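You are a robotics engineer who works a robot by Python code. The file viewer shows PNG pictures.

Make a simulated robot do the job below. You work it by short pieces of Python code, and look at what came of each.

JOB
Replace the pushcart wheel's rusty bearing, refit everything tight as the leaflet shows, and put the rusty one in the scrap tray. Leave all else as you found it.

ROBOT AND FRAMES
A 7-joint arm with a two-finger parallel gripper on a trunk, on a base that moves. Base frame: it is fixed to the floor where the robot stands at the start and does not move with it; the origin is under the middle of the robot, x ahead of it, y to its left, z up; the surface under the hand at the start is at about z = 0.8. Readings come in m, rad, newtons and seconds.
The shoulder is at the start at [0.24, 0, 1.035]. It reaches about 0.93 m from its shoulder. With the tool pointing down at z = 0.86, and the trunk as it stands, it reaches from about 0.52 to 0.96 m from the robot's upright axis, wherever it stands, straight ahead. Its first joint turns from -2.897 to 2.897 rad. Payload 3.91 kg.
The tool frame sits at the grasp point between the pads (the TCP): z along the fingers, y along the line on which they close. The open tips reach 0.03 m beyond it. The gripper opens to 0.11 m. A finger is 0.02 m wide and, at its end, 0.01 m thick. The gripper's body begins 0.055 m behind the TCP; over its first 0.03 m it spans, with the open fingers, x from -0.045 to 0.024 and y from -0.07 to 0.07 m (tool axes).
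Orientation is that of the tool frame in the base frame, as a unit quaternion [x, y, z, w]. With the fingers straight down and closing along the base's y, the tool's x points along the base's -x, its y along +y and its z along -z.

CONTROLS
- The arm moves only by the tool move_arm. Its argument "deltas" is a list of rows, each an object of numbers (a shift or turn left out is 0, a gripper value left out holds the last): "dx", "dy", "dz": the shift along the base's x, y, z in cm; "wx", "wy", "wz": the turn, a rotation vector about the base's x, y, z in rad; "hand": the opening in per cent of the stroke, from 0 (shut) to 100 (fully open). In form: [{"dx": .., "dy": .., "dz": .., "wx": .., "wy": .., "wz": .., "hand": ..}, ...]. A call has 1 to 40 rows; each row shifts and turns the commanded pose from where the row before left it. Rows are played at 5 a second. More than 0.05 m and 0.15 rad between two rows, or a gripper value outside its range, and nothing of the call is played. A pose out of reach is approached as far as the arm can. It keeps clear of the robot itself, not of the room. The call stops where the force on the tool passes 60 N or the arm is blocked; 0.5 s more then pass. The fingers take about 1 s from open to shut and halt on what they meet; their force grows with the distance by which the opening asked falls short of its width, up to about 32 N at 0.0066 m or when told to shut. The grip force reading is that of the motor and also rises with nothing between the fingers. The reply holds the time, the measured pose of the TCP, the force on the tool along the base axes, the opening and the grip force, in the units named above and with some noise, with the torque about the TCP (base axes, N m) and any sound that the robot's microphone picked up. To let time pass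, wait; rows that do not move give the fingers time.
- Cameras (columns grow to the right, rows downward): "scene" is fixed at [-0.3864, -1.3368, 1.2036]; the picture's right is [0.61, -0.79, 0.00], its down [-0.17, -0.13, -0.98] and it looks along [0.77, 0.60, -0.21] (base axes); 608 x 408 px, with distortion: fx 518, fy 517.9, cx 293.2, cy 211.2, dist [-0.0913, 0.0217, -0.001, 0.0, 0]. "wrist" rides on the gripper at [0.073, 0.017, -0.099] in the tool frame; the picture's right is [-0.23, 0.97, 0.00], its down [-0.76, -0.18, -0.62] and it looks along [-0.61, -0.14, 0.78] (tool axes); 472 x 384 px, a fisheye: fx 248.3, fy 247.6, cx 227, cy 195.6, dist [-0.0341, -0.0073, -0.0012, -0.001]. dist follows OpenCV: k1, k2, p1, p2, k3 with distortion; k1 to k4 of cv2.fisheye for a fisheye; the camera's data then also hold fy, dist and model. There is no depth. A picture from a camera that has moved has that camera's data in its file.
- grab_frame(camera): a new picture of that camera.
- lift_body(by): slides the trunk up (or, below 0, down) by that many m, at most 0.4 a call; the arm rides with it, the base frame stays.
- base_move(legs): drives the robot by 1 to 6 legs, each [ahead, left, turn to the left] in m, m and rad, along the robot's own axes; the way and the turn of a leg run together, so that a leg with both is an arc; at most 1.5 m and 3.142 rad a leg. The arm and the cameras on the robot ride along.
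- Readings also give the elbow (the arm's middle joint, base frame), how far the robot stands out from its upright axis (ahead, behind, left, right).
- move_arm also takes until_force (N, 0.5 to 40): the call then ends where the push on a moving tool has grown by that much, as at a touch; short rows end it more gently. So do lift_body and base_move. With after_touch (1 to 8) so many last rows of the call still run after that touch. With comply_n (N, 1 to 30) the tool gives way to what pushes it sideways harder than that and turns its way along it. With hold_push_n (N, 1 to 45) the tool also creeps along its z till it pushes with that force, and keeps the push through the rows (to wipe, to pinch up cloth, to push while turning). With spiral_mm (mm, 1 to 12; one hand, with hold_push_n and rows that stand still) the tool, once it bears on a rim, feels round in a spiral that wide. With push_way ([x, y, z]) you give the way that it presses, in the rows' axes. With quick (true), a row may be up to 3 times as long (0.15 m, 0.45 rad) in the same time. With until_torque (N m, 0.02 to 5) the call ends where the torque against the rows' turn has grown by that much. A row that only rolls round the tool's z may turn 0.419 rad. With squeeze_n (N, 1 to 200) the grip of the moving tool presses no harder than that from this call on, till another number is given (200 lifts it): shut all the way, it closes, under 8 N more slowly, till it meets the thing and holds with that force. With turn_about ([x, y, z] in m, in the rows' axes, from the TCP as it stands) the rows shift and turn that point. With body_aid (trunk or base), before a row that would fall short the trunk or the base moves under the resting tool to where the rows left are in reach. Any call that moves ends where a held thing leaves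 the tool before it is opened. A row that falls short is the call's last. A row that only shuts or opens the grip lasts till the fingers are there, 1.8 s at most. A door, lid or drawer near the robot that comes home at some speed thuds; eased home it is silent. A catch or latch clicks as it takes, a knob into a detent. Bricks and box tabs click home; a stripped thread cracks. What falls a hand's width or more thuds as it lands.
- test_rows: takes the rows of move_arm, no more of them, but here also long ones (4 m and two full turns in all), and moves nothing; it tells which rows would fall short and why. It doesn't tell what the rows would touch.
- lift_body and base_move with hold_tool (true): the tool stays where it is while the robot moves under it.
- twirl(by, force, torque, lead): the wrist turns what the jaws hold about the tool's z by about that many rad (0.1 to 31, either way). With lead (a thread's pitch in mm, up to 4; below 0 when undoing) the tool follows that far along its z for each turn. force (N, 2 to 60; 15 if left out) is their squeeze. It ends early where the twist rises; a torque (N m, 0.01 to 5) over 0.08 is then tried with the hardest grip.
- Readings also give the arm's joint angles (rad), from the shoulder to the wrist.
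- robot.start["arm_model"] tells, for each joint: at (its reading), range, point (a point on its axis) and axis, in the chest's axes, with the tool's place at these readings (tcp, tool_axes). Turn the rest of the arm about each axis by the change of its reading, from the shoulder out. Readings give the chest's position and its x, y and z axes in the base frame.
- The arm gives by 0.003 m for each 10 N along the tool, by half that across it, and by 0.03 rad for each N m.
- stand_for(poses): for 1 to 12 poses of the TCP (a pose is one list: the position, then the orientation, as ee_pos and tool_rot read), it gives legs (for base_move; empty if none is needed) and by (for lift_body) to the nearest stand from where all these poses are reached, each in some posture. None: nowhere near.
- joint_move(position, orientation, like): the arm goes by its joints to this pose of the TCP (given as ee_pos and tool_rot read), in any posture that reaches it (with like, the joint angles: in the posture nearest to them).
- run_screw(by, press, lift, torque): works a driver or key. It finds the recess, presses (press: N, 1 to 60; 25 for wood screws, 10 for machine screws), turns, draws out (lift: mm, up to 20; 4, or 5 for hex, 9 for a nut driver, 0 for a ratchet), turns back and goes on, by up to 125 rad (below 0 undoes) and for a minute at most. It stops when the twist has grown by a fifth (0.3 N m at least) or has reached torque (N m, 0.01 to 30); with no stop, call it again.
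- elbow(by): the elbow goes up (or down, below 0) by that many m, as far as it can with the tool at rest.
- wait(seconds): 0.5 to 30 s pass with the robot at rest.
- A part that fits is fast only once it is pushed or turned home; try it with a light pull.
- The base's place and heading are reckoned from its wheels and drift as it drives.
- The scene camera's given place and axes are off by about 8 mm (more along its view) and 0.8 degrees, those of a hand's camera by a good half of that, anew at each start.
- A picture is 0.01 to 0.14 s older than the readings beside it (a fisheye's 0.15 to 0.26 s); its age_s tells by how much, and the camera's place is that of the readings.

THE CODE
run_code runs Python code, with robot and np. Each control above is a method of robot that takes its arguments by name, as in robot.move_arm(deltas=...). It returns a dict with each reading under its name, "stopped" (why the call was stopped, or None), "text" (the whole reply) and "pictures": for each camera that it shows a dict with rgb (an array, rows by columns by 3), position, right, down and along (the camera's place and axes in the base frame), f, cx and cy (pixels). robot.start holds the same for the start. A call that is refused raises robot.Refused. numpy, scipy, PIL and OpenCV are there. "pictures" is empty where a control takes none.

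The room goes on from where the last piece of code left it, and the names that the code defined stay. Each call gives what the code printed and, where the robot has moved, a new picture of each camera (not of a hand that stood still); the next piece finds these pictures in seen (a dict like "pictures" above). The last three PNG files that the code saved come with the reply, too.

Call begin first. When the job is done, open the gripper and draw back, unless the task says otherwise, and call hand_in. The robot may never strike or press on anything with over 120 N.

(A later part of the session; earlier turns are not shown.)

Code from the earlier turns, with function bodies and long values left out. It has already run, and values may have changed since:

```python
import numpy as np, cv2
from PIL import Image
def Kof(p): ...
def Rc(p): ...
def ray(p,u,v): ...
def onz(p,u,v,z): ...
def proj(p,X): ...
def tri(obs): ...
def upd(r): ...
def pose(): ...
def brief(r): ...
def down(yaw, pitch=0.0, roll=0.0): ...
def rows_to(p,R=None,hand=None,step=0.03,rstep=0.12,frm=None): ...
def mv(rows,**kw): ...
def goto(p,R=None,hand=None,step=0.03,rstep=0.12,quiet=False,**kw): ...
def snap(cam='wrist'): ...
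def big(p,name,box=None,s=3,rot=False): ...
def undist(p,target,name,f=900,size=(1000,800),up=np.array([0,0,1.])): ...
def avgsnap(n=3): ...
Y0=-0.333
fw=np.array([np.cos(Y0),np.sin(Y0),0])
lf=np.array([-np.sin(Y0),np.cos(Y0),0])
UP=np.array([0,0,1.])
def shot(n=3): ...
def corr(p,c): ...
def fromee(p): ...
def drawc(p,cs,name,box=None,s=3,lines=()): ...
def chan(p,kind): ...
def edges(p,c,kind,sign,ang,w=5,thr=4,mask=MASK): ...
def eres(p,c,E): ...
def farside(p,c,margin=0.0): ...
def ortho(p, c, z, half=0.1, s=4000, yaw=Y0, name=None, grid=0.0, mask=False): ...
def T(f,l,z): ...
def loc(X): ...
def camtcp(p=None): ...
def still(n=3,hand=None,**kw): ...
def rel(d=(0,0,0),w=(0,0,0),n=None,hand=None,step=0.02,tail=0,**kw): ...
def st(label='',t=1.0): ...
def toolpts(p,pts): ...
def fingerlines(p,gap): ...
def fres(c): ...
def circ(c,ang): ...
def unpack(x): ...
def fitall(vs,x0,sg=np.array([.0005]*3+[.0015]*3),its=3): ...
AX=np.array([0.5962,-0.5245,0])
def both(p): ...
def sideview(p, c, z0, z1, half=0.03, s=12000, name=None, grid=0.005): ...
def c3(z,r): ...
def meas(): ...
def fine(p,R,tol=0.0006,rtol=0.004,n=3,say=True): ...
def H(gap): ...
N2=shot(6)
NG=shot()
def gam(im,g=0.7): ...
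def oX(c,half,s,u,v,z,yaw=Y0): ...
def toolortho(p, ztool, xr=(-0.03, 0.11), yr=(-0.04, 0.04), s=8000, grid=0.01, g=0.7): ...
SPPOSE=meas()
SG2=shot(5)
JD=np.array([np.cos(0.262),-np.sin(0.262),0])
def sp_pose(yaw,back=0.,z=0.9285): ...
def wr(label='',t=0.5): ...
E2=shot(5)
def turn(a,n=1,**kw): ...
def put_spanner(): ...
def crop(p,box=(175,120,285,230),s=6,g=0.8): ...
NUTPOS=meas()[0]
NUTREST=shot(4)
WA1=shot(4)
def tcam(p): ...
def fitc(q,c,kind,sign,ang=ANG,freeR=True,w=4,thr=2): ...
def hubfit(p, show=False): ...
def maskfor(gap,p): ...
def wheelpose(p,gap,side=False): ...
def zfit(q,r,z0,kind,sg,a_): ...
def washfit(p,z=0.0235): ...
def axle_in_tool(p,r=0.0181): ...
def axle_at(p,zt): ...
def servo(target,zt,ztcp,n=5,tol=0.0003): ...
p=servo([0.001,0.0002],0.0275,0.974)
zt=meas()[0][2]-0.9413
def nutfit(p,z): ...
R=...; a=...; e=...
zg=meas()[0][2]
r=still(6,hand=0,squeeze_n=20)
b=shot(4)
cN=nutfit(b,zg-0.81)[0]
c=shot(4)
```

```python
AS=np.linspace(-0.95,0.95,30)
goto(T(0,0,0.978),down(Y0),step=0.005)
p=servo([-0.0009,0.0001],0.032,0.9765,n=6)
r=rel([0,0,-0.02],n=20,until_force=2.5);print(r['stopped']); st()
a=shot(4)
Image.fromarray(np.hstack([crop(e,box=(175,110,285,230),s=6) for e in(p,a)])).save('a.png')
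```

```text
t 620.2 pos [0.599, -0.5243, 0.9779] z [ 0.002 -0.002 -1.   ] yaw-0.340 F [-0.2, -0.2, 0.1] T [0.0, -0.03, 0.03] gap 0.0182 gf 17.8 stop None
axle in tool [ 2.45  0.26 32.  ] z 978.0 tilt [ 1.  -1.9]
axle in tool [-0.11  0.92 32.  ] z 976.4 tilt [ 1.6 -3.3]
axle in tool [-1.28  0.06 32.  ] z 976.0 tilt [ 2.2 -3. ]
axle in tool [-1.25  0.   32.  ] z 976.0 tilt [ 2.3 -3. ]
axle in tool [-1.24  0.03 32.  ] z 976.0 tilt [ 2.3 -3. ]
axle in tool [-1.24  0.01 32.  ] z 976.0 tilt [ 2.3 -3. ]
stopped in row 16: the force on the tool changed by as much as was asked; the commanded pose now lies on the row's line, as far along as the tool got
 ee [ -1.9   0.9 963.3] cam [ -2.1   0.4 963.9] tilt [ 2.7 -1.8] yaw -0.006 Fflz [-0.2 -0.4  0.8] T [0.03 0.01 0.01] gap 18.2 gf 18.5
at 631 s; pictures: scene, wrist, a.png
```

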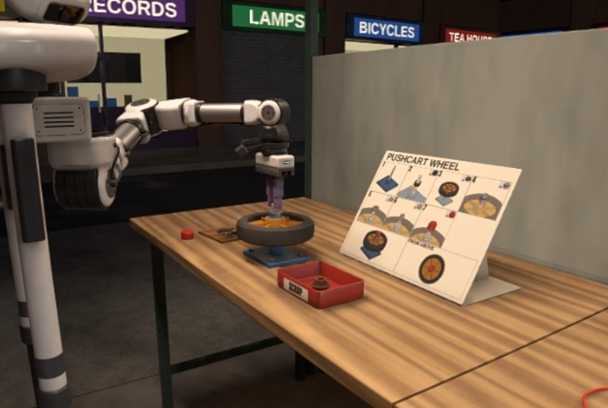

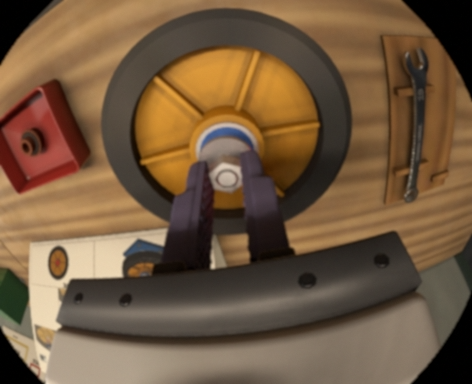

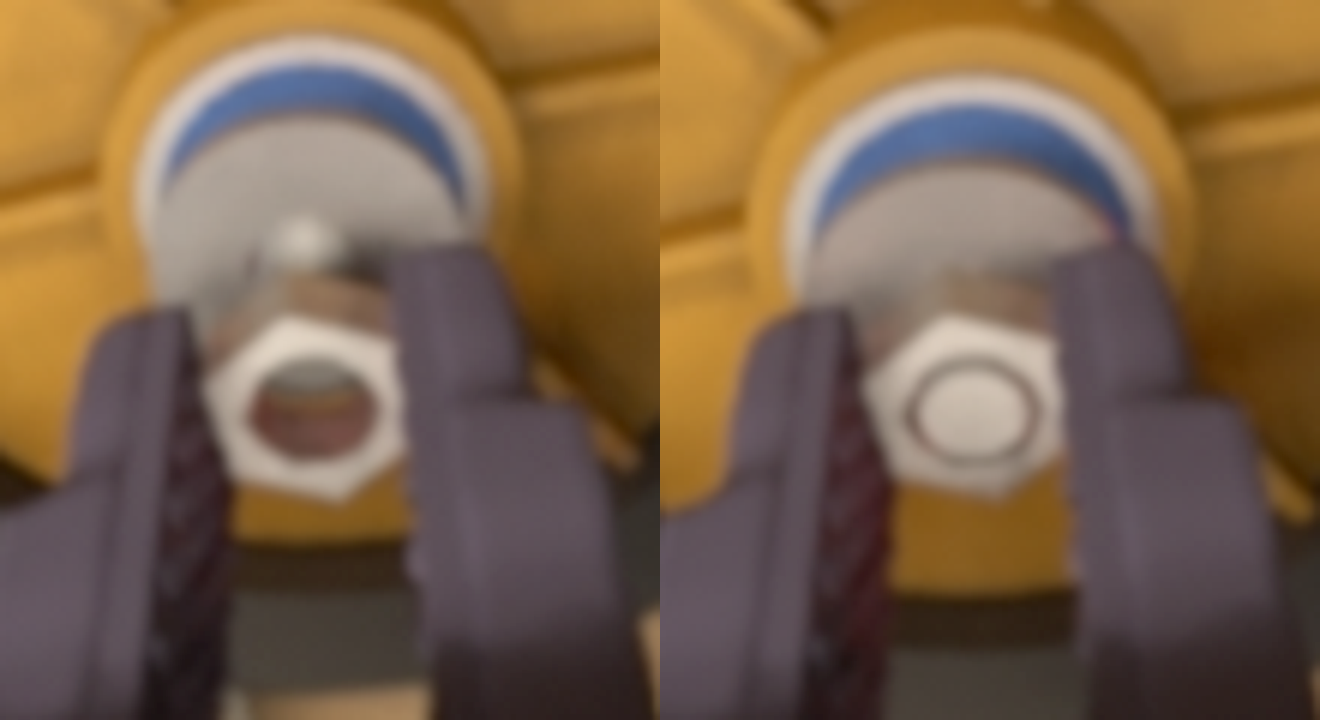

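```python
def extra(r): return [l for l in r['text'].split('\n') if l.split(':')[0] not in ('time_s','ee_pos','tool_rot','ft_force','ft_torque','finger_gap','grasp_force','joint angles','elbow','trunk travel left (down, up)','robot x, y, heading','stands out','chest position','chest axes','mean force')]
rel([0,0,-0.0005])
for i in range(2):
    r=rel(w=[0,0,2.094],n=14,until_torque=0.2); print(extra(r)); st('back')
    if r['stopped']: break
rel([0,0,-0.001]); st('push')
for i in range(4):
    r=rel([0,0,-0.00029],w=[0,0,-1.047],n=8,until_torque=0.2); print(extra(r)); st('fwd')
    if r['stopped']: break
a=shot(4)
Image.fromarray(crop(a,box=(175,110,285,230),s=6)).save('a.png')
```

```text
["joints allow a turn about the tool's z of: [0.873, -5.236]", 'stopped in row 2: the torque grew by the amount asked; the commanded pose is now the measured one']
back ee [ -1.3   0.8 963.3] cam [ -1.6  -1.3 963.4] tilt [ 2.1 -0.6] yaw 0.067 Fflz [-1.2 -0.5  0. ] T [-0.02  0.   -0.23] gap 18.7 gf 18.6
push ee [ -1.3   0.8 963.3] cam [ -1.7  -1.3 963.4] tilt [ 2.5 -0.7] yaw 0.068 Fflz [0.7 0.7 3.1] T [-0.    0.03 -0.22] gap 18.7 gf 18.9
['out of reach, approached as far as the arm can: row 8 (row 8: joint 6, 7 at its end (1 is at the shoulder); short by 0.001 m and 0.052 rad)', "joints allow a turn about the tool's z of: [0.0, -6.109]"]
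fwd ee [ -1.5   0.6 962.8] cam [ -1.3   0.5 963. ] tilt [6.1 0.3] yaw -0.919 Fflz [6.4 1.3 2.3] T [ 0.08 -0.14 -0.01] gap 18.4 gf 18.1
['out of reach, approached as far as the arm can: row 1 (row 1: joint 6, 7 at its end (1 is at the shoulder); short by 0.001 m and 0.122 rad)', "joints allow a turn about the tool's z of: [0.0, -6.109]"]
fwd ee [ -1.6   0.6 962.8] cam [ -1.3   0.5 962.9] tilt [ 7.1 -0.1] yaw -0.918 Fflz [9.2 1.1 3.3] T [ 0.1  -0.27 -0.03] gap 18.4 gf 17.7
['out of reach, approached as far as the arm can: row 1 (row 1: joint 6, 7 at its end (1 is at the shoulder); short by 0.001 m and 0.122 rad)', "joints allow a turn about the tool's z of: [0.0, -6.109]"]
fwd ee [ -1.6   0.6 962.8] cam [ -1.3   1.2 962.4] tilt [5.9 3.2] yaw -0.924 Fflz [10.3  4.3  3.4] T [ 0.08 -0.31  0.  ] gap 18.4 gf 18.4
['out of reach, approached as far as the arm can: row 1 (row 1: joint 6, 7 at its end (1 is at the shoulder); short by 0.002 m and 0.122 rad)', "joints allow a turn about the tool's z of: [0.0, -6.109]"]
fwd ee [ -1.6   0.6 962.8] cam [ -1.4   1.2 962.3] tilt [5.7 3.3] yaw -0.924 Fflz [12.9  5.5  2.2] T [ 0.06 -0.29 -0.01] gap 18.4 gf 18.2
at 642 s; pictures: scene, wrist, a.png
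```

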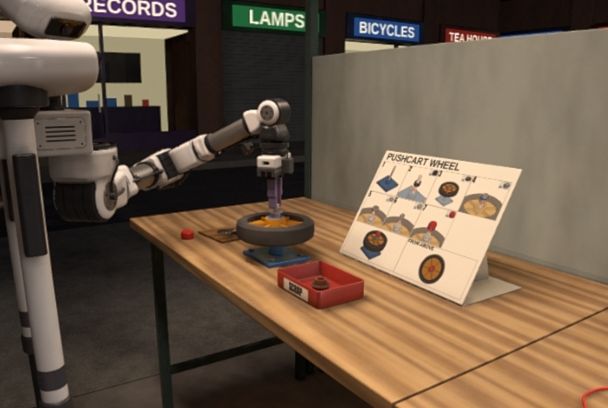

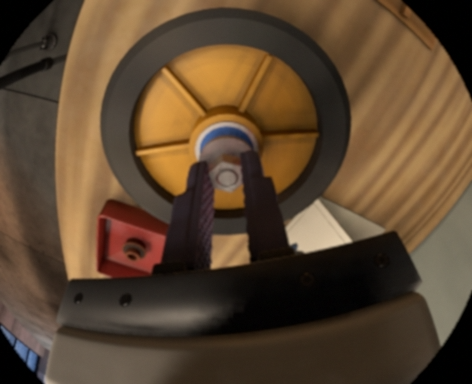

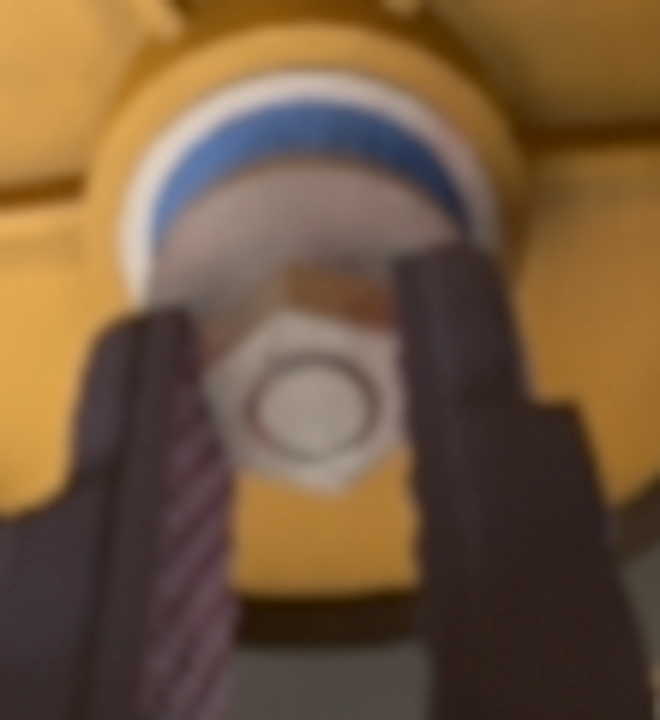

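```python
def relax(n=3,z=True):
    for i in range(n):
        r=upd(robot.wait(seconds=1)); F=np.array(r.get('mean force',r['ft_force']))
        if not z: F[2]=0
        if np.linalg.norm(F)<1.2: break
        rel(F*np.array([0.00014,0.00014,0.00028]),tail=1)
    st('relaxed')
rel([0.0017*fw[0]+0.0007*lf[0],0.0017*fw[1]+0.0007*lf[1],0],w=[0,0,0.06],tail=1); st()
relax()
r=rel([0,0,0.002],n=2); print(extra(r)); st('pull')
rel([0,0,-0.002],n=2); st()
```

```text
ee [ -1.6   0.5 962.8] cam [ -2.    0.5 963.5] tilt [4.1 4.7] yaw -0.872 Fflz [7.9 5.2 3. ] T [ 0.11 -0.24 -0.03] gap 18.4 gf 18.3
relaxed ee [ -1.3   0.7 962.8] cam [ -1.7   0.5 962.9] tilt [-4.3  1.2] yaw -0.871 Fflz [-0.7 -0.8  0. ] T [ 0.08 -0.07 -0.05] gap 18.4 gf 18.5
["joints allow a turn about the tool's z of: [0.0, -6.109]"]
pull ee [ -1.3   0.6 962.8] cam [ -1.7   0.5 962.9] tilt [-5.3  1.9] yaw -0.870 Fflz [ 2.   2.3 -4.2] T [ 0.09 -0.07  0.  ] gap 18.4 gf 18.1
 ee [ -1.3   0.7 962.8] cam [ -1.7   0.5 962.9] tilt [-5.4  0.7] yaw -0.870 Fflz [0.5 0.6 0.3] T [ 0.07 -0.02  0.04] gap 18.4 gf 18.5
at 653 s; pictures: scene, wrist
```

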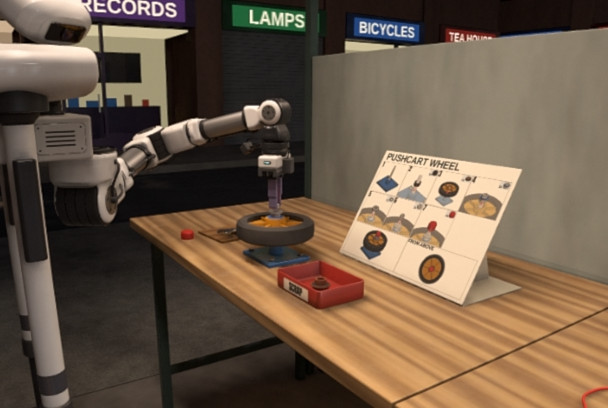

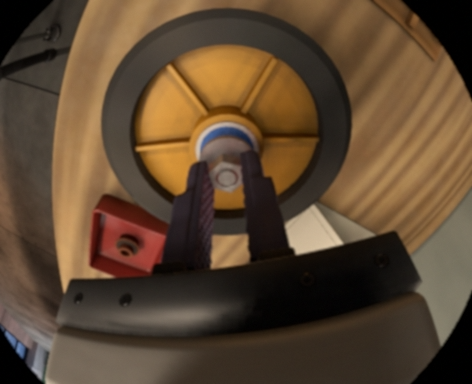

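```python
still(5,hand=H(0.03))
goto(T(-0.0008,0.0003,0.9635),down(Y0-0.87+2.094),rstep=0.14)
goto(T(-0.0008,0.0003,0.9635),down(Y0-0.87+4.189),rstep=0.14)
fine(T(-0.0008,0.0003,0.9632),down(Y0-0.87+4.189))
r=upd(robot.twirl(by=18.85,force=15,lead=1.75)); print(r['text']); st()
a=shot(4)
Image.fromarray(crop(a,box=(175,110,285,230),s=6)).save('a.png')
```

```text
t 658.1 pos [0.5951, -0.525, 0.9642] z [ 0.001  0.003 -1.   ] yaw0.887 F [0.4, -1.1, 0.1] T [-0.02, -0.02, 0.01] gap 0.0303 gf 0.0 stop None
t 661.6 pos [0.5951, -0.5239, 0.9644] z [-0.002  0.004 -1.   ] yaw2.991 F [0.1, 0.0, -0.2] T [0.01, 0.0, 0.03] gap 0.0303 gf 0.0 stop None
fine ee [ -2.5   1.  963.2] cam [ -1.1   0.1 961.9] tilt [-3.4  4.6] yaw 3.322 Fflz [ 0.2 -1.   0.7] T [0.01 0.03 0.01] gap 30.3 gf 0.0
time_s: 723.5
ee_pos: [0.5961, -0.5248, 0.9595]
tool_rot: [0.078, 0.997, 0.006, -0.004]
ft_force: [0.3, -0.2, -0.2]
mean force: [0.21, -0.19, 0.19]
ft_torque: [-0.03, -0.04, 0.01]
finger_gap: 0.0294
grasp_force: 0.0
joint angles: [-0.918, 1.696, 1.236, 1.885, 1.335, 1.861, 1.939]
elbow: [0.4899, -0.1983, 1.055]
trunk travel left (down, up): [-0.515, 0.167]
robot x, y, heading: [-0.0474, -0.2852, -0.331]
stands out: [0.742, 0.34, 0.34, 0.34]
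chest position: [0.0794, -0.3326, 0.9998]
chest axes: [[0.9443, -0.3292, 0.0], [0.3292, 0.9443, 0.0], [0.0, 0.0, 1.0]]
fingers rolled: 18.85
strokes: 7
 ee [  0.   -0.3 959.5] cam [ -2.   -0.9 956.7] tilt [-10.8   8.6] yaw 0.179 Fflz [ 0.1 -0.1 -0.5] T [-0.03 -0.02 -0.02] gap 29.4 gf 0.0
at 725 s; pictures: scene, wrist, a.png
```

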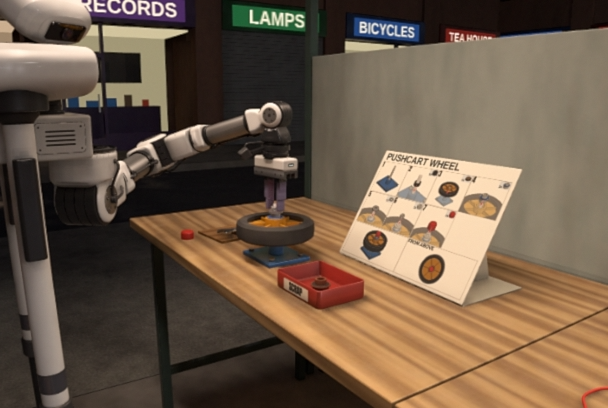

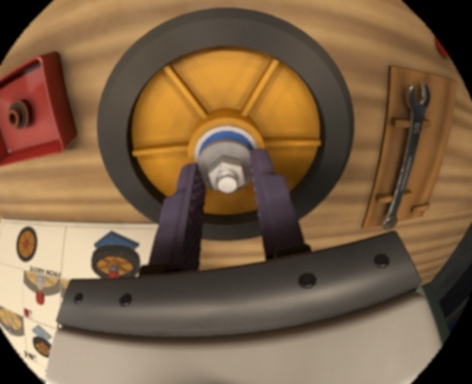

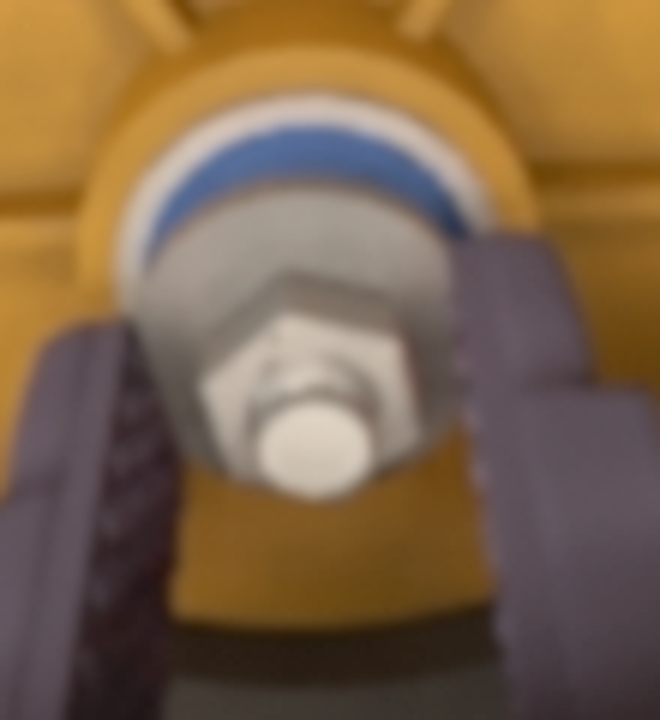

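```python
fine(T(-0.0005,0.0002,0.9585),down(Y0+0.179))
r=upd(robot.twirl(by=14,force=15,lead=1.75,torque=0.2)); print(r['text']); st()
a=shot(4)
Image.fromarray(np.hstack([crop(a,box=(175,110,285,230),s=6),crop(NG,box=(175,110,285,230),s=6)])).save('a.png')
```

```text
fine ee [ -0.3  -0.6 957.5] cam [ -0.8  -0.  956.6] tilt [2.4 0.2] yaw 0.179 Fflz [-0.6 -0.2 -0.7] T [-0.03  0.02 -0.03] gap 29.4 gf 0.1
time_s: 766.6
ee_pos: [0.5961, -0.5241, 0.9555]
tool_rot: [0.856, -0.517, -0.006, -0.002]
ft_force: [0.7, 0.7, -0.2]
mean force: [0.13, -0.15, 0.03]
ft_torque: [0.01, -0.01, 0.03]
finger_gap: 0.03
grasp_force: 0.0
joint angles: [-0.993, 2.004, 1.45, 1.883, 1.119, 1.559, -0.161]
elbow: [0.4549, -0.1935, 1.1554]
trunk travel left (down, up): [-0.515, 0.168]
robot x, y, heading: [-0.0474, -0.2852, -0.331]
stands out: [0.755, 0.34, 0.34, 0.34]
chest position: [0.0797, -0.3319, 0.9998]
chest axes: [[0.9443, -0.3292, 0.0], [0.3292, 0.9443, 0.0], [0.0, 0.0, 1.0]]
fingers rolled: 4.765
strokes: 5
stopped: the twist at the wrist rose to the torque asked for
 ee [ -0.2   0.3 955.5] cam [ -0.9  -0.5 954.5] tilt [-9.9  6.8] yaw 2.388 Fflz [-0.1  0.9 -1. ] T [ 0.02  0.01 -0.01] gap 30.0 gf 0.1
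at 768 s; pictures: scene, wrist, a.png
```

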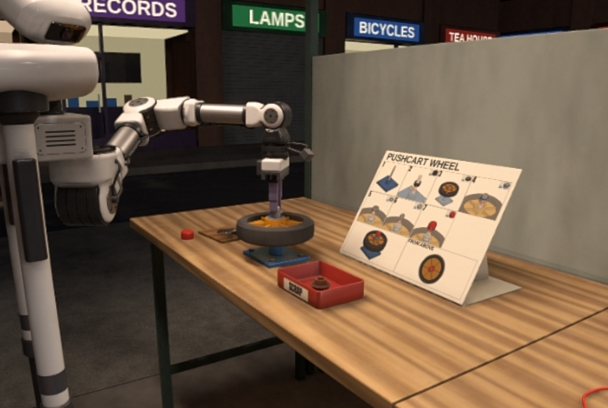

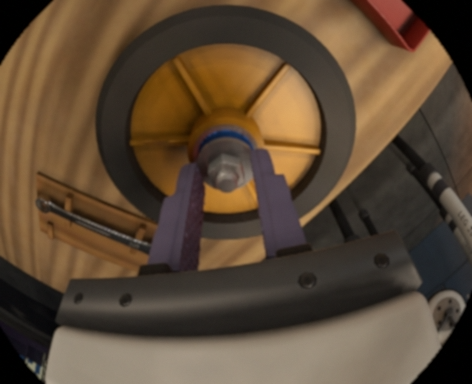

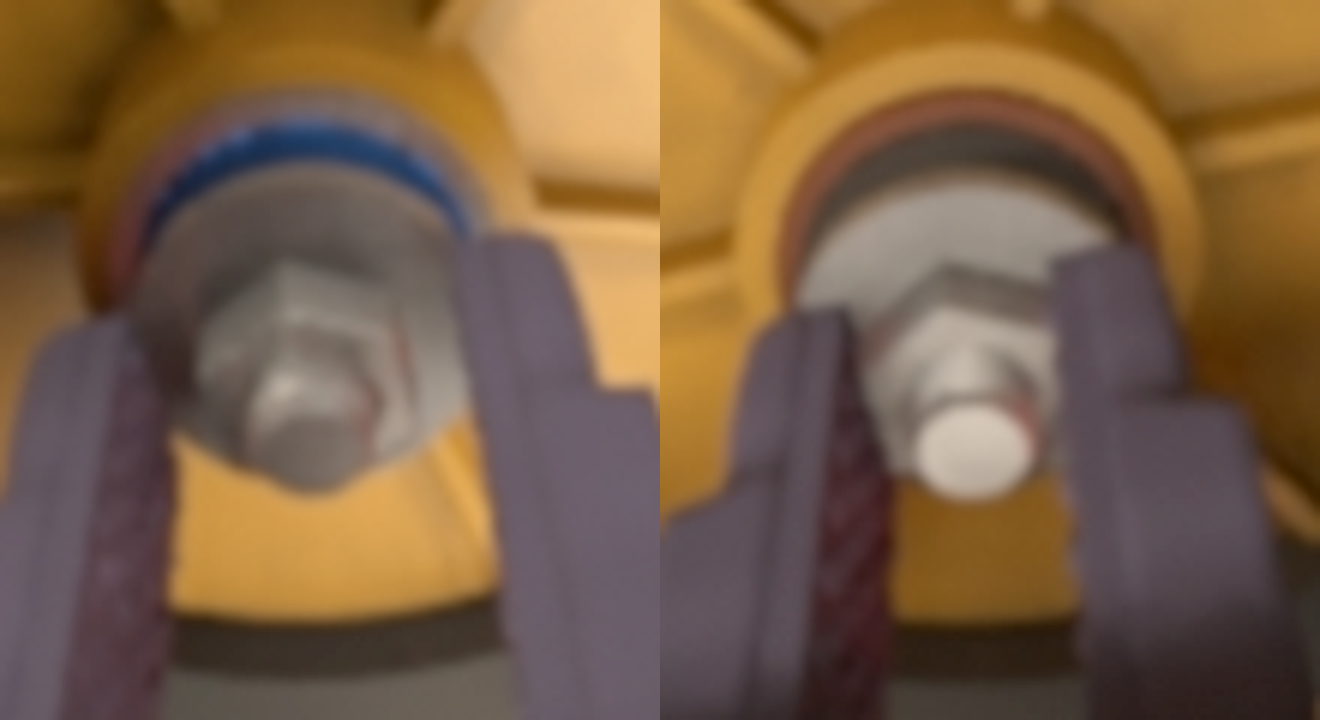

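```python
rel([0,0,0.035],n=4)
goto(T(0,0,0.99),down(Y0),rstep=0.14,hand=100)
goto(T(-0.02,0,0.985),down(Y0,0.85))
N5=shot(6)
Image.fromarray(np.hstack([sideview(wheelpose(e,0.11)[0],AX,0.89,0.95,s=13000) for e in (N2,N5)])).save('a.png')
goto(T(0,0,0.985),down(Y0,0))
goto(T(0.04,0,0.96),down(Y0,0))
N6=shot(6); ortho(both(N6),AX,0.933,0.025,16000,name='b.png',grid=0.005)
```

```text
t 773.4 pos [0.5959, -0.5238, 0.9913] z [-0.002 -0.002 -1.   ] yaw-0.336 F [0.5, 0.1, 0.2] T [-0.02, -0.04, 0.01] gap 0.1102 gf 0.1 stop None
t 775.3 pos [0.5777, -0.5181, 0.986] z [ 0.709 -0.247 -0.661] yaw-0.333 F [0.7, -0.5, -0.2] T [0.04, 0.02, -0.01] gap 0.1102 gf 0.1 stop None
t 777.8 pos [0.596, -0.5246, 0.9835] z [-0.002  0.002 -1.   ] yaw-0.340 F [0.4, 0.9, 0.2] T [0.01, 0.02, 0.0] gap 0.1102 gf 0.0 stop None
t 778.7 pos [0.6336, -0.5393, 0.9611] z [ 0.007  0.003 -1.   ] yaw-0.330 F [-1.1, 0.0, 0.4] T [0.0, 0.01, -0.02] gap 0.1102 gf 0.1 stop None
at 779 s; pictures: scene, wrist, a.png, b.png
```

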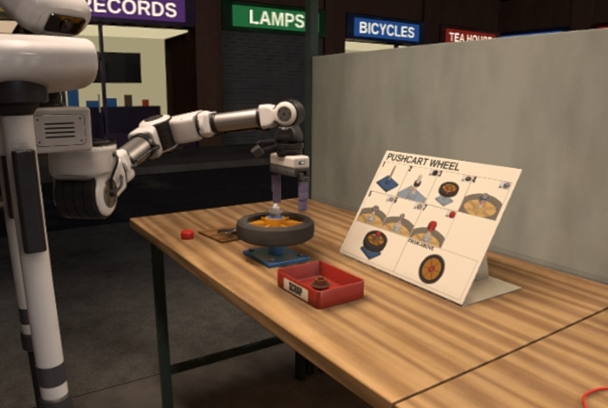

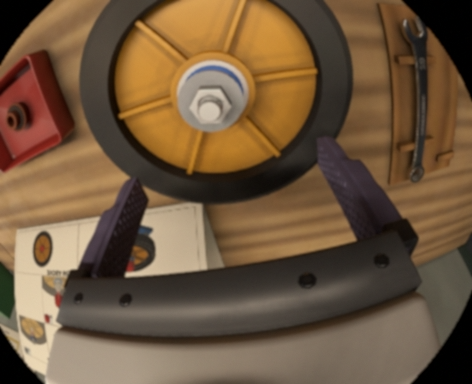

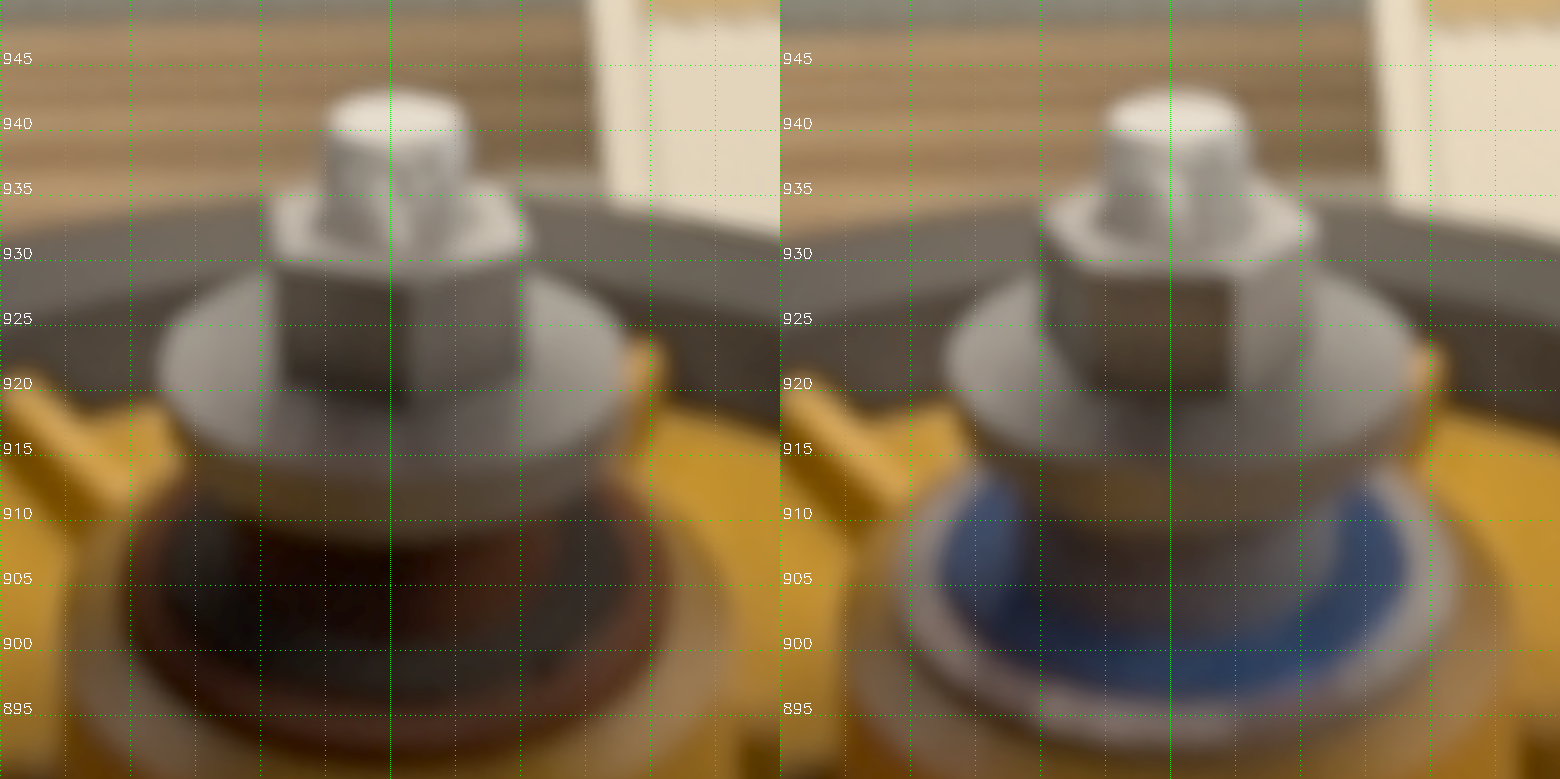

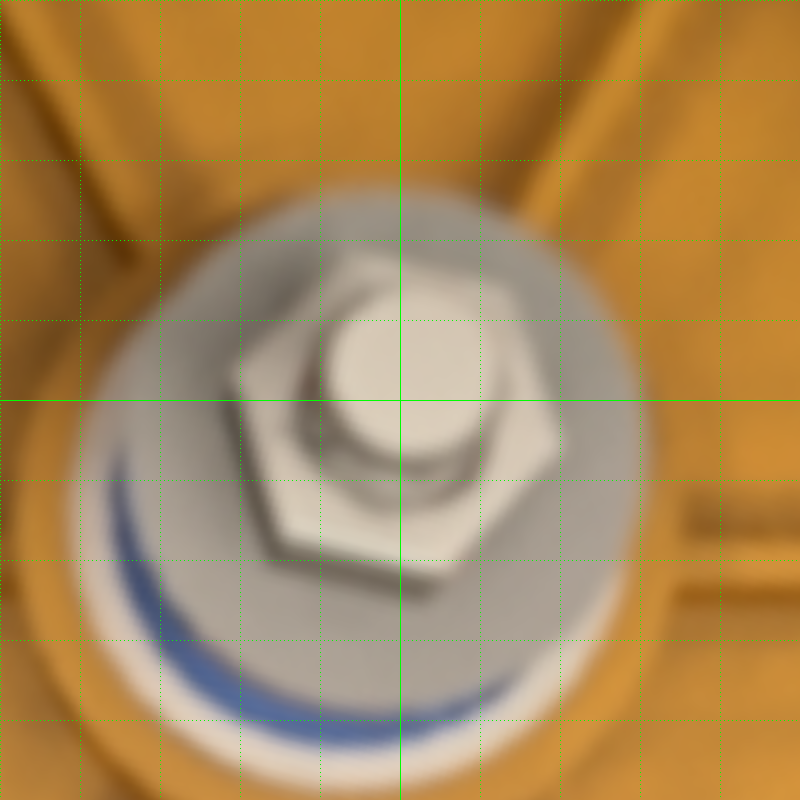

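```python
goto(T(0.04,0,1.0),down(Y0),hand=H(0.04))
p,R=SPPOSE
r=goto(p+UP*0.16,R); print(r['joint angles']); goto(p+UP*0.03,R); fine(p+UP*0.018,R)
r=rel([0,0,-0.017],n=5,until_force=4);print(r['stopped'])
fine(p+UP*0.0005,R)
a=shot(3)
r=still(6,hand=0,squeeze_n=200); st('grip')
SPPOSE2=meas()
r=rel([0,0,0.02],n=5); r=rel([0,0,0.13]); st('lift')
SG4=shot(5)
Image.fromarray(np.hstack([toolortho(SG2,0.014),toolortho(SG4,0.014)])).save('a.png')
```

```text
t 780.5 pos [0.6356, -0.5375, 0.9988] z [ 0.  0. -1.] yaw-0.334 F [-0.1, 0.8, 0.6] T [-0.01, -0.04, 0.02] gap 0.0801 gf 0.1 stop None
t 782.9 pos [0.7198, -0.3098, 0.9997] z [ 0.001 -0.008 -1.   ] yaw-0.259 F [0.5, 0.0, -0.1] T [0.0, 0.0, -0.01] gap 0.0399 gf 0.0 stop None
[-1.208, 1.782, 1.347, 1.494, 1.367, 1.801, 2.731]
t 784.4 pos [0.7259, -0.3125, 0.8701] z [ 0.006 -0.001 -1.   ] yaw-0.257 F [-0.6, -0.6, 0.5] T [-0.02, -0.01, 0.02] gap 0.0399 gf 0.0 stop None
fine ee [ 49.9 242.7 856.8] cam [ 51.1 242.2 856.5] tilt [8.2 1.3] yaw 0.075 Fflz [ 0.2  0.1 -0.1] T [0.03 0.01 0.02] gap 39.9 gf 0.1
None
fine ee [ 49.7 243.5 838.8] cam [ 51.3 242.3 839.7] tilt [ 5.1 -2.3] yaw 0.072 Fflz [-0.2 -0.1 -0.1] T [-0.    0.01  0.01] gap 39.9 gf 0.1
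grip ee [ 49.6 243.6 838.8] cam [ 51.3 242.4 839.7] tilt [ 4.8 -2.3] yaw 0.072 Fflz [0.5 0.9 1.1] T [0.01 0.04 0.  ] gap 18.9 gf 32.2
lift ee [ 51.9 244.8 988.7] cam [ 50.1 243.5 989.4] tilt [ 3.8 -4.7] yaw 0.072 Fflz [ 0.7  0.1 -1.8] T [-0.01 -0.03  0.01] gap 18.9 gf 32.0
at 801 s; pictures: scene, wrist, a.png
```

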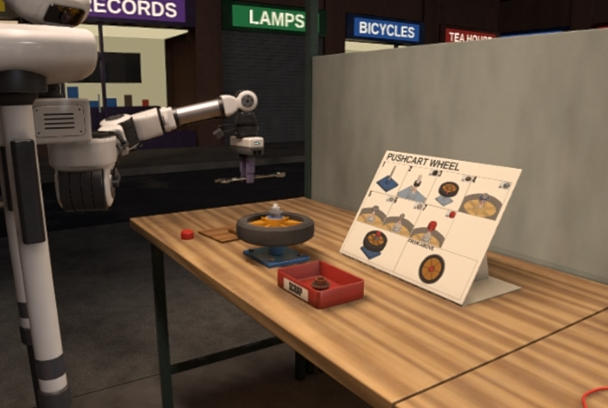

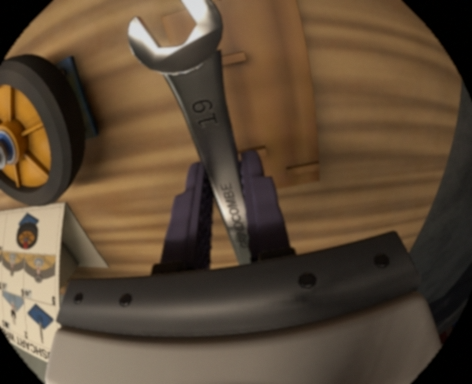

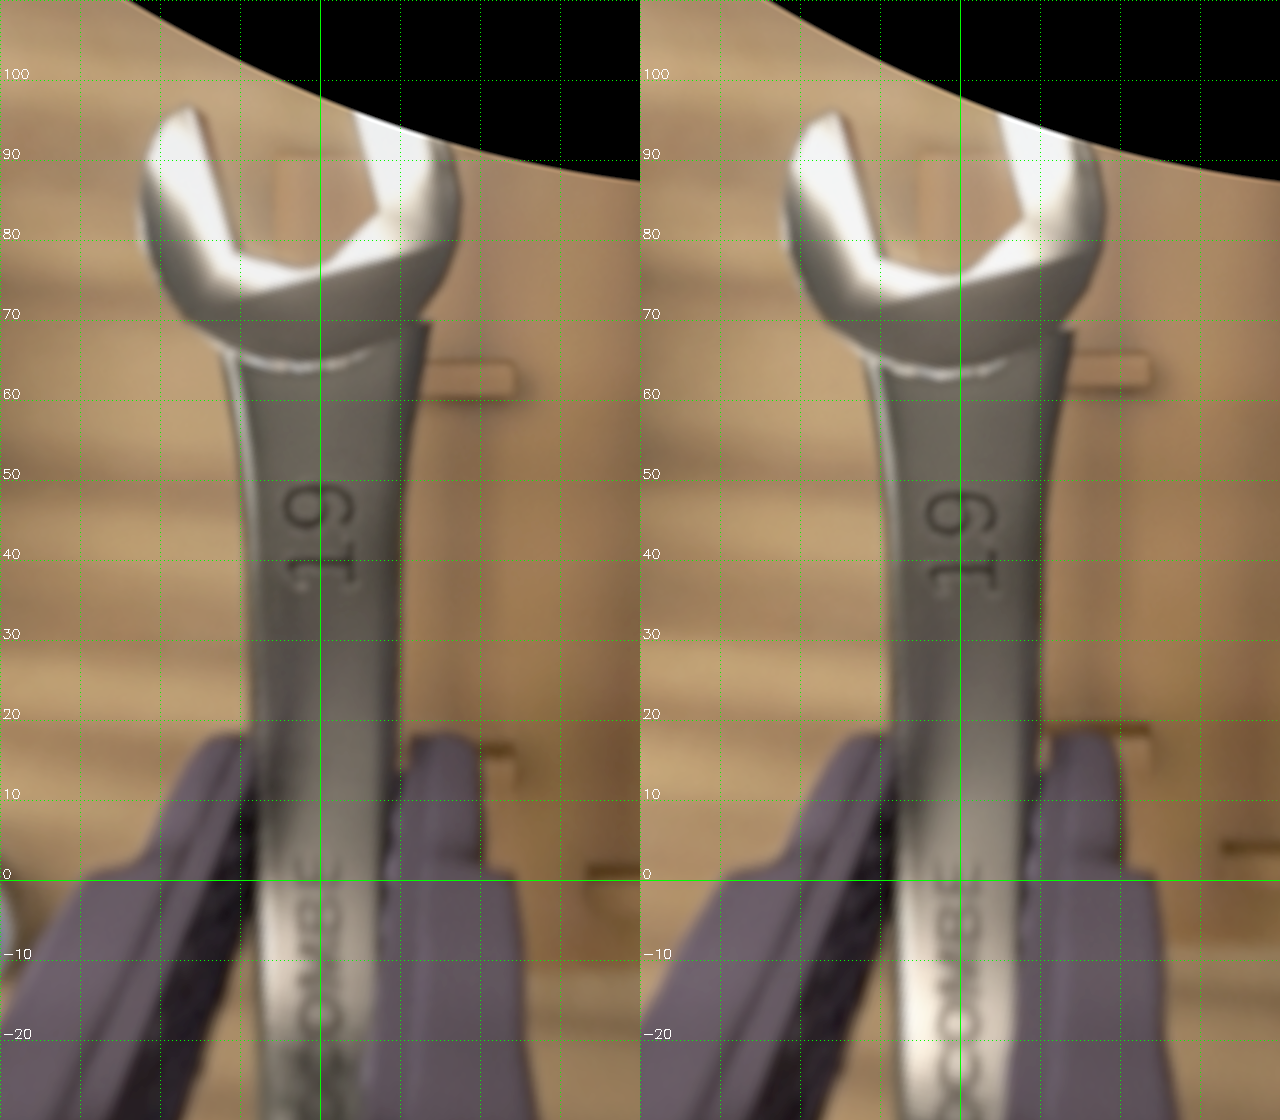

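```python
J=np.array([0.0870,-0.0033,0.018])
YW=Y0+0.295-0.262+np.pi/3
p,R=sp_pose(YW,0.03,0.975); r=goto(p,R); print(r['joint angles'])
p,R=sp_pose(YW,0.03,0.945); goto(p,R)
p,R=sp_pose(YW,0.03,0.929); goto(p,R,step=0.005,until_force=3); fine(p,R)
r=upd(robot.wait(seconds=3));F0=np.array(r['mean force']);T0=np.array([0,0,0.]);print(F0,r['ft_torque'])
jd=R.apply(JD)
r=rel(jd*0.016,n=8,until_force=4);print(r['stopped']);wr()
E4=shot(3)
if not r['stopped']:
    r=rel(jd*0.018,n=12,until_force=4);print(r['stopped']);wr()
E5=shot(5)
Image.fromarray(np.hstack([toolortho(e,0.014,xr=(0.06,0.11),yr=(-0.03,0.03),s=14000,grid=0.005,g=1) for e in (E4,E5)])).save('a.png')
```

```text
t 802.8 pos [0.6725, -0.4402, 0.9958] z [ 0.     0.004 -1.   ] yaw0.747 F [0.0, -0.5, -1.4] T [0.02, 0.0, -0.01] gap 0.0189 gf 31.9 stop None
[-1.079, 1.887, 1.412, 1.689, 1.237, 1.688, 1.405]
t 803.7 pos [0.6742, -0.4371, 0.9602] z [-0.003 -0.01  -1.   ] yaw0.743 F [-0.2, -0.4, -2.2] T [-0.02, -0.04, 0.0] gap 0.0189 gf 32.0 stop None
t 804.6 pos [0.6744, -0.4382, 0.947] z [-0.003  0.003 -1.   ] yaw0.754 F [-0.3, -0.7, -1.9] T [0.02, 0.01, 0.0] gap 0.0189 gf 31.6 stop None
fine ee [ 44.9 107.6 947.4] cam [ 45.8 108.1 947.3] tilt [-4.4  0.4] yaw 1.085 Fflz [-0.1  0.1 -2. ] T [-0.    0.01  0.  ] gap 18.9 gf 32.2
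[-0.1   0.12 -1.81] [0.01, 0.03, 0.0]
stopped in row 7: the force on the tool changed by as much as was asked; the commanded pose now lies on the row's line, as far along as the tool got
 nut in tool [106.6  -8.3] z 947.6 yaw 1.075 Ftool [2.2 4.2 0.1] Ttool [-0.04  0.08  0.32] Tnut 0.15 gap 18.9
at 815 s; pictures: scene, wrist, a.png
```

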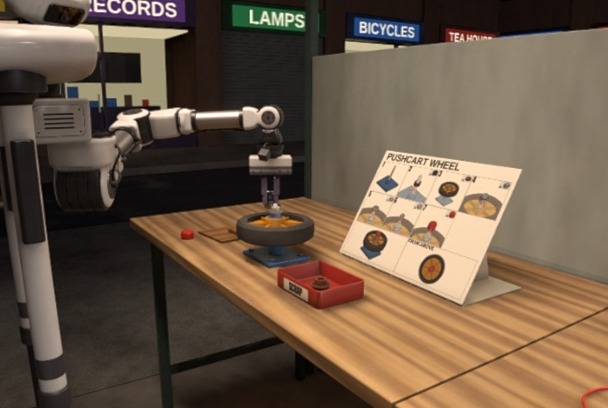

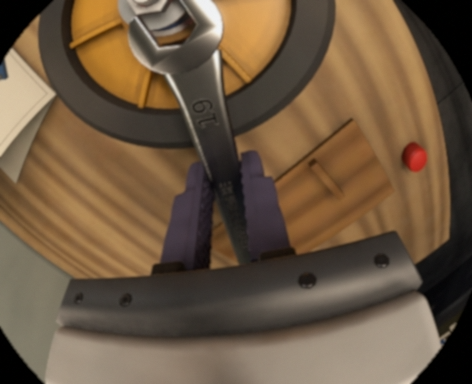

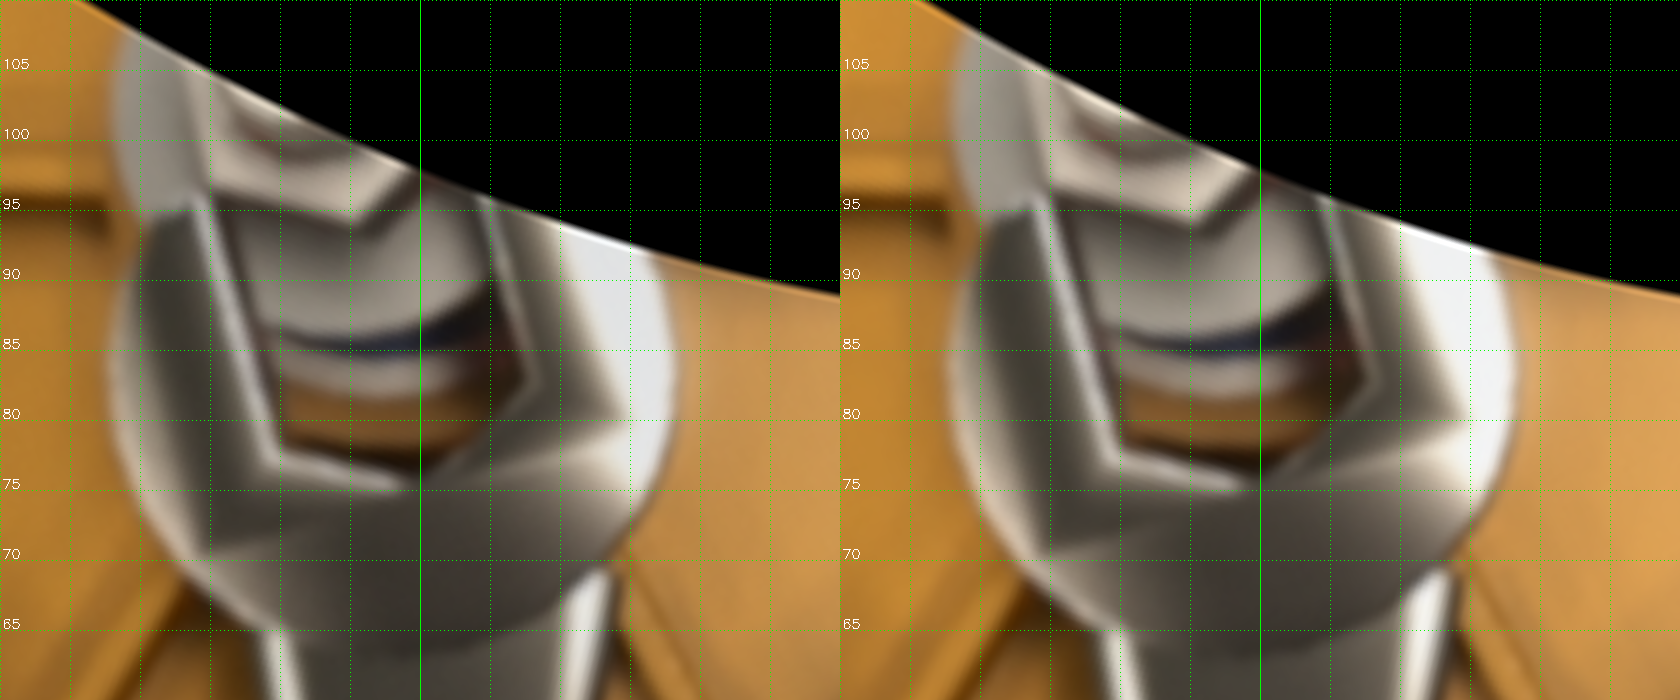

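```python
pm,R=meas(); rel(R.apply([0,0.001,0]),tail=1); wr()
r=rel(jd*0.023,n=16,until_force=5);print(r['stopped']);wr()
E5=shot(5)
Image.fromarray(np.hstack([toolortho(e,0.014,xr=(0.06,0.11),yr=(-0.03,0.03),s=14000,grid=0.005,g=1) for e in (E2,E5)])).save('a.png')
```

```text
nut in tool [106.6  -8.4] z 947.6 yaw 1.079 Ftool [ 1.1  2.4 -0.7] Ttool [-0.01  0.01  0.22] Tnut 0.04 gap 18.9
stopped in row 16: the force on the tool changed by as much as was asked; the commanded pose now lies on the row's line, as far along as the tool got
 nut in tool [87.8 -3.2] z 948.1 yaw 1.084 Ftool [-1.6  1.   0.9] Ttool [-0.01 -0.06  0.04] Tnut 0.04 gap 18.9
at 820 s; pictures: scene, wrist, a.png
```

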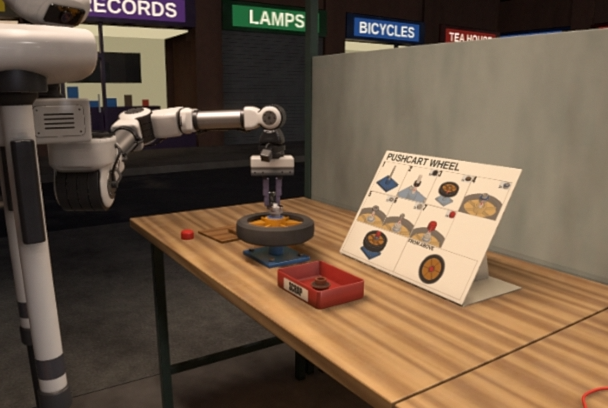

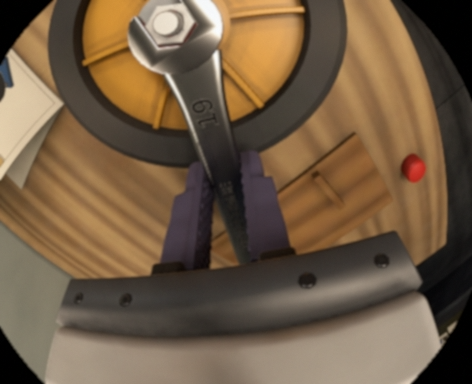

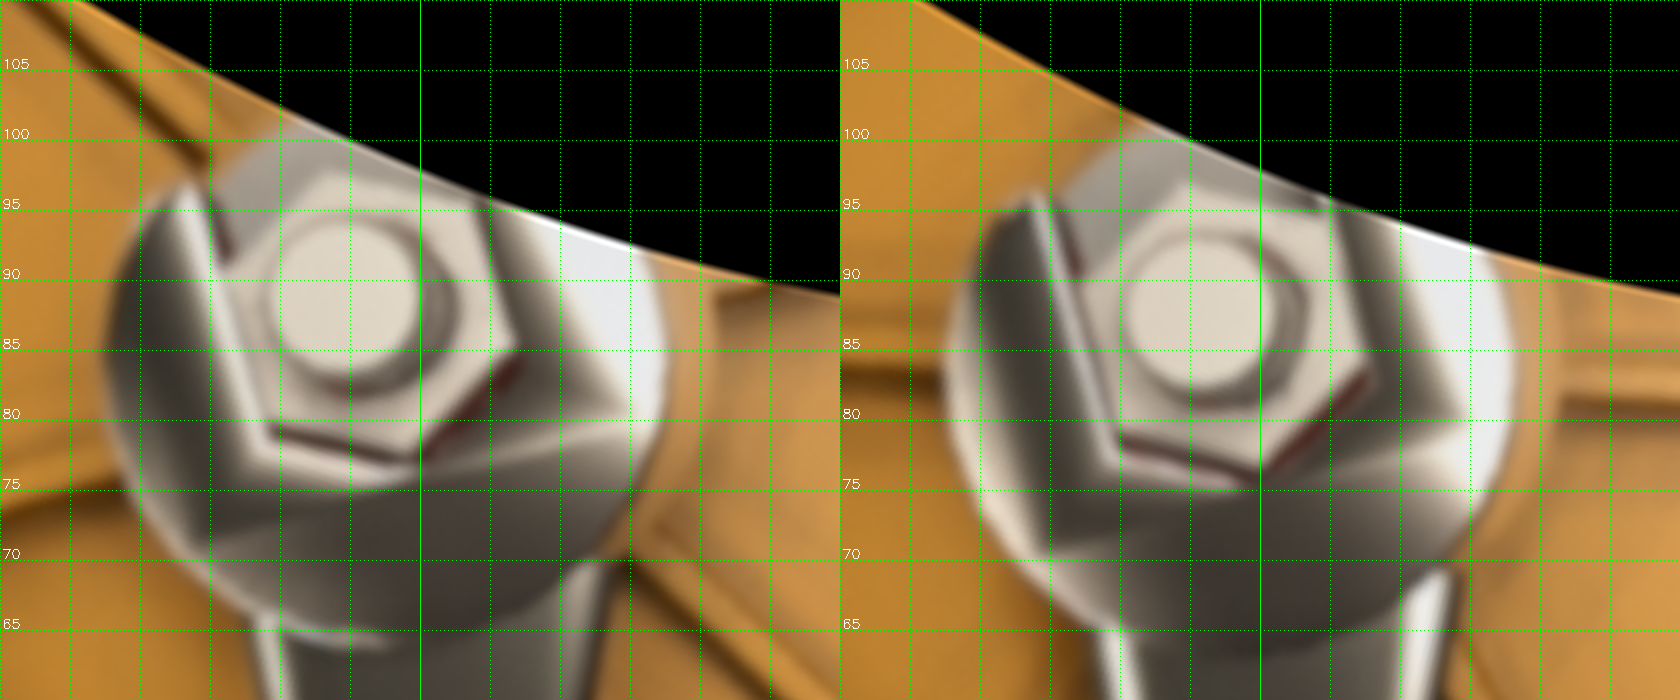

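```python
rel([0,0,-0.001],tail=1); wr()
LOG2=[]
for i in range(20):
    r=turn(-0.03); ex=[l for l in extra(r) if not l.startswith('joints allow')]
    if ex: print(ex)
    tn=wr(i,1.0); LOG2.append(tn)
    if r['stopped'] or ex or abs(tn)>1.5: break
E6=shot(5)
Image.fromarray(np.hstack([toolortho(e,0.014,xr=(0.06,0.11),yr=(-0.03,0.03),s=14000,grid=0.005,g=1) for e in (E5,E6)])).save('a.png')
```

```text
nut in tool [88.4 -4.1] z 948.1 yaw 1.084 Ftool [-0.8  0.1 -0.7] Ttool [0.02 0.08 0.04] Tnut -0.04 gap 18.9
0 nut in tool [88.5 -4. ] z 947.3 yaw 1.057 Ftool [-0.4  0.6 -0.6] Ttool [ 0.03  0.06 -0.02] Tnut 0.07 gap 18.9
1 nut in tool [87.4 -4.9] z 947.4 yaw 1.031 Ftool [ 0.8  3.8 -1.7] Ttool [ 0.11  0.   -0.12] Tnut 0.46 gap 18.9
2 nut in tool [88.5 -5. ] z 948.4 yaw 1.000 Ftool [ 0.1  3.5 -0.7] Ttool [ 0.13  0.03 -0.17] Tnut 0.48 gap 18.9
3 nut in tool [88.5 -4.6] z 946.8 yaw 0.966 Ftool [-0.   5.9 -1. ] Ttool [ 0.04  0.13 -0.1 ] Tnut 0.62 gap 18.7
4 nut in tool [87.4 -4.8] z 947.0 yaw 0.936 Ftool [ 2.6  7.  -1.2] Ttool [ 0.06  0.03 -0.11] Tnut 0.73 gap 18.7
5 nut in tool [87.4 -5.3] z 947.2 yaw 0.910 Ftool [ 0.2  7.6 -1.2] Ttool [ 0.02 -0.01 -0.14] Tnut 0.81 gap 18.7
6 nut in tool [88.2 -5.2] z 947.1 yaw 0.884 Ftool [ 0.1  6.9 -0.5] Ttool [-0.15  0.14 -0.11] Tnut 0.72 gap 18.9
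7 nut in tool [88.  -6.1] z 946.3 yaw 0.855 Ftool [ 1.6  7.8 -1.3] Ttool [-0.02  0.05 -0.25] Tnut 0.95 gap 18.9
8 nut in tool [88.  -5.5] z 947.2 yaw 0.822 Ftool [ 2.5  8.1 -1.3] Ttool [-0.01  0.09 -0.31] Tnut 1.04 gap 18.9
9 nut in tool [88.3 -6.2] z 946.9 yaw 0.797 Ftool [2.1 7.3 0.1] Ttool [-0.07  0.15 -0.36] Tnut 1.01 gap 18.9
10 nut in tool [87.3 -6. ] z 946.9 yaw 0.766 Ftool [2.  9.9 0.8] Ttool [-0.11  0.05 -0.35] Tnut 1.23 gap 18.9
11 nut in tool [87.4 -5.5] z 947.3 yaw 0.736 Ftool [1.  8.6 1.4] Ttool [-0.04  0.02 -0.27] Tnut 1.03 gap 18.9
12 nut in tool [87.8 -6. ] z 946.6 yaw 0.707 Ftool [2.3 8.5 1.2] Ttool [-0.09  0.12 -0.35] Tnut 1.11 gap 18.9
13 nut in tool [87.8 -5.4] z 946.3 yaw 0.677 Ftool [ 4.1  8.9 -1.9] Ttool [-0.11  0.14 -0.39] Tnut 1.19 gap 18.9
14 nut in tool [87.7 -6.6] z 947.0 yaw 0.655 Ftool [ 5.9 10.4  0.1] Ttool [-0.08  0.15 -0.61] Tnut 1.56 gap 19.1
at 845 s; pictures: scene, wrist, a.png
```

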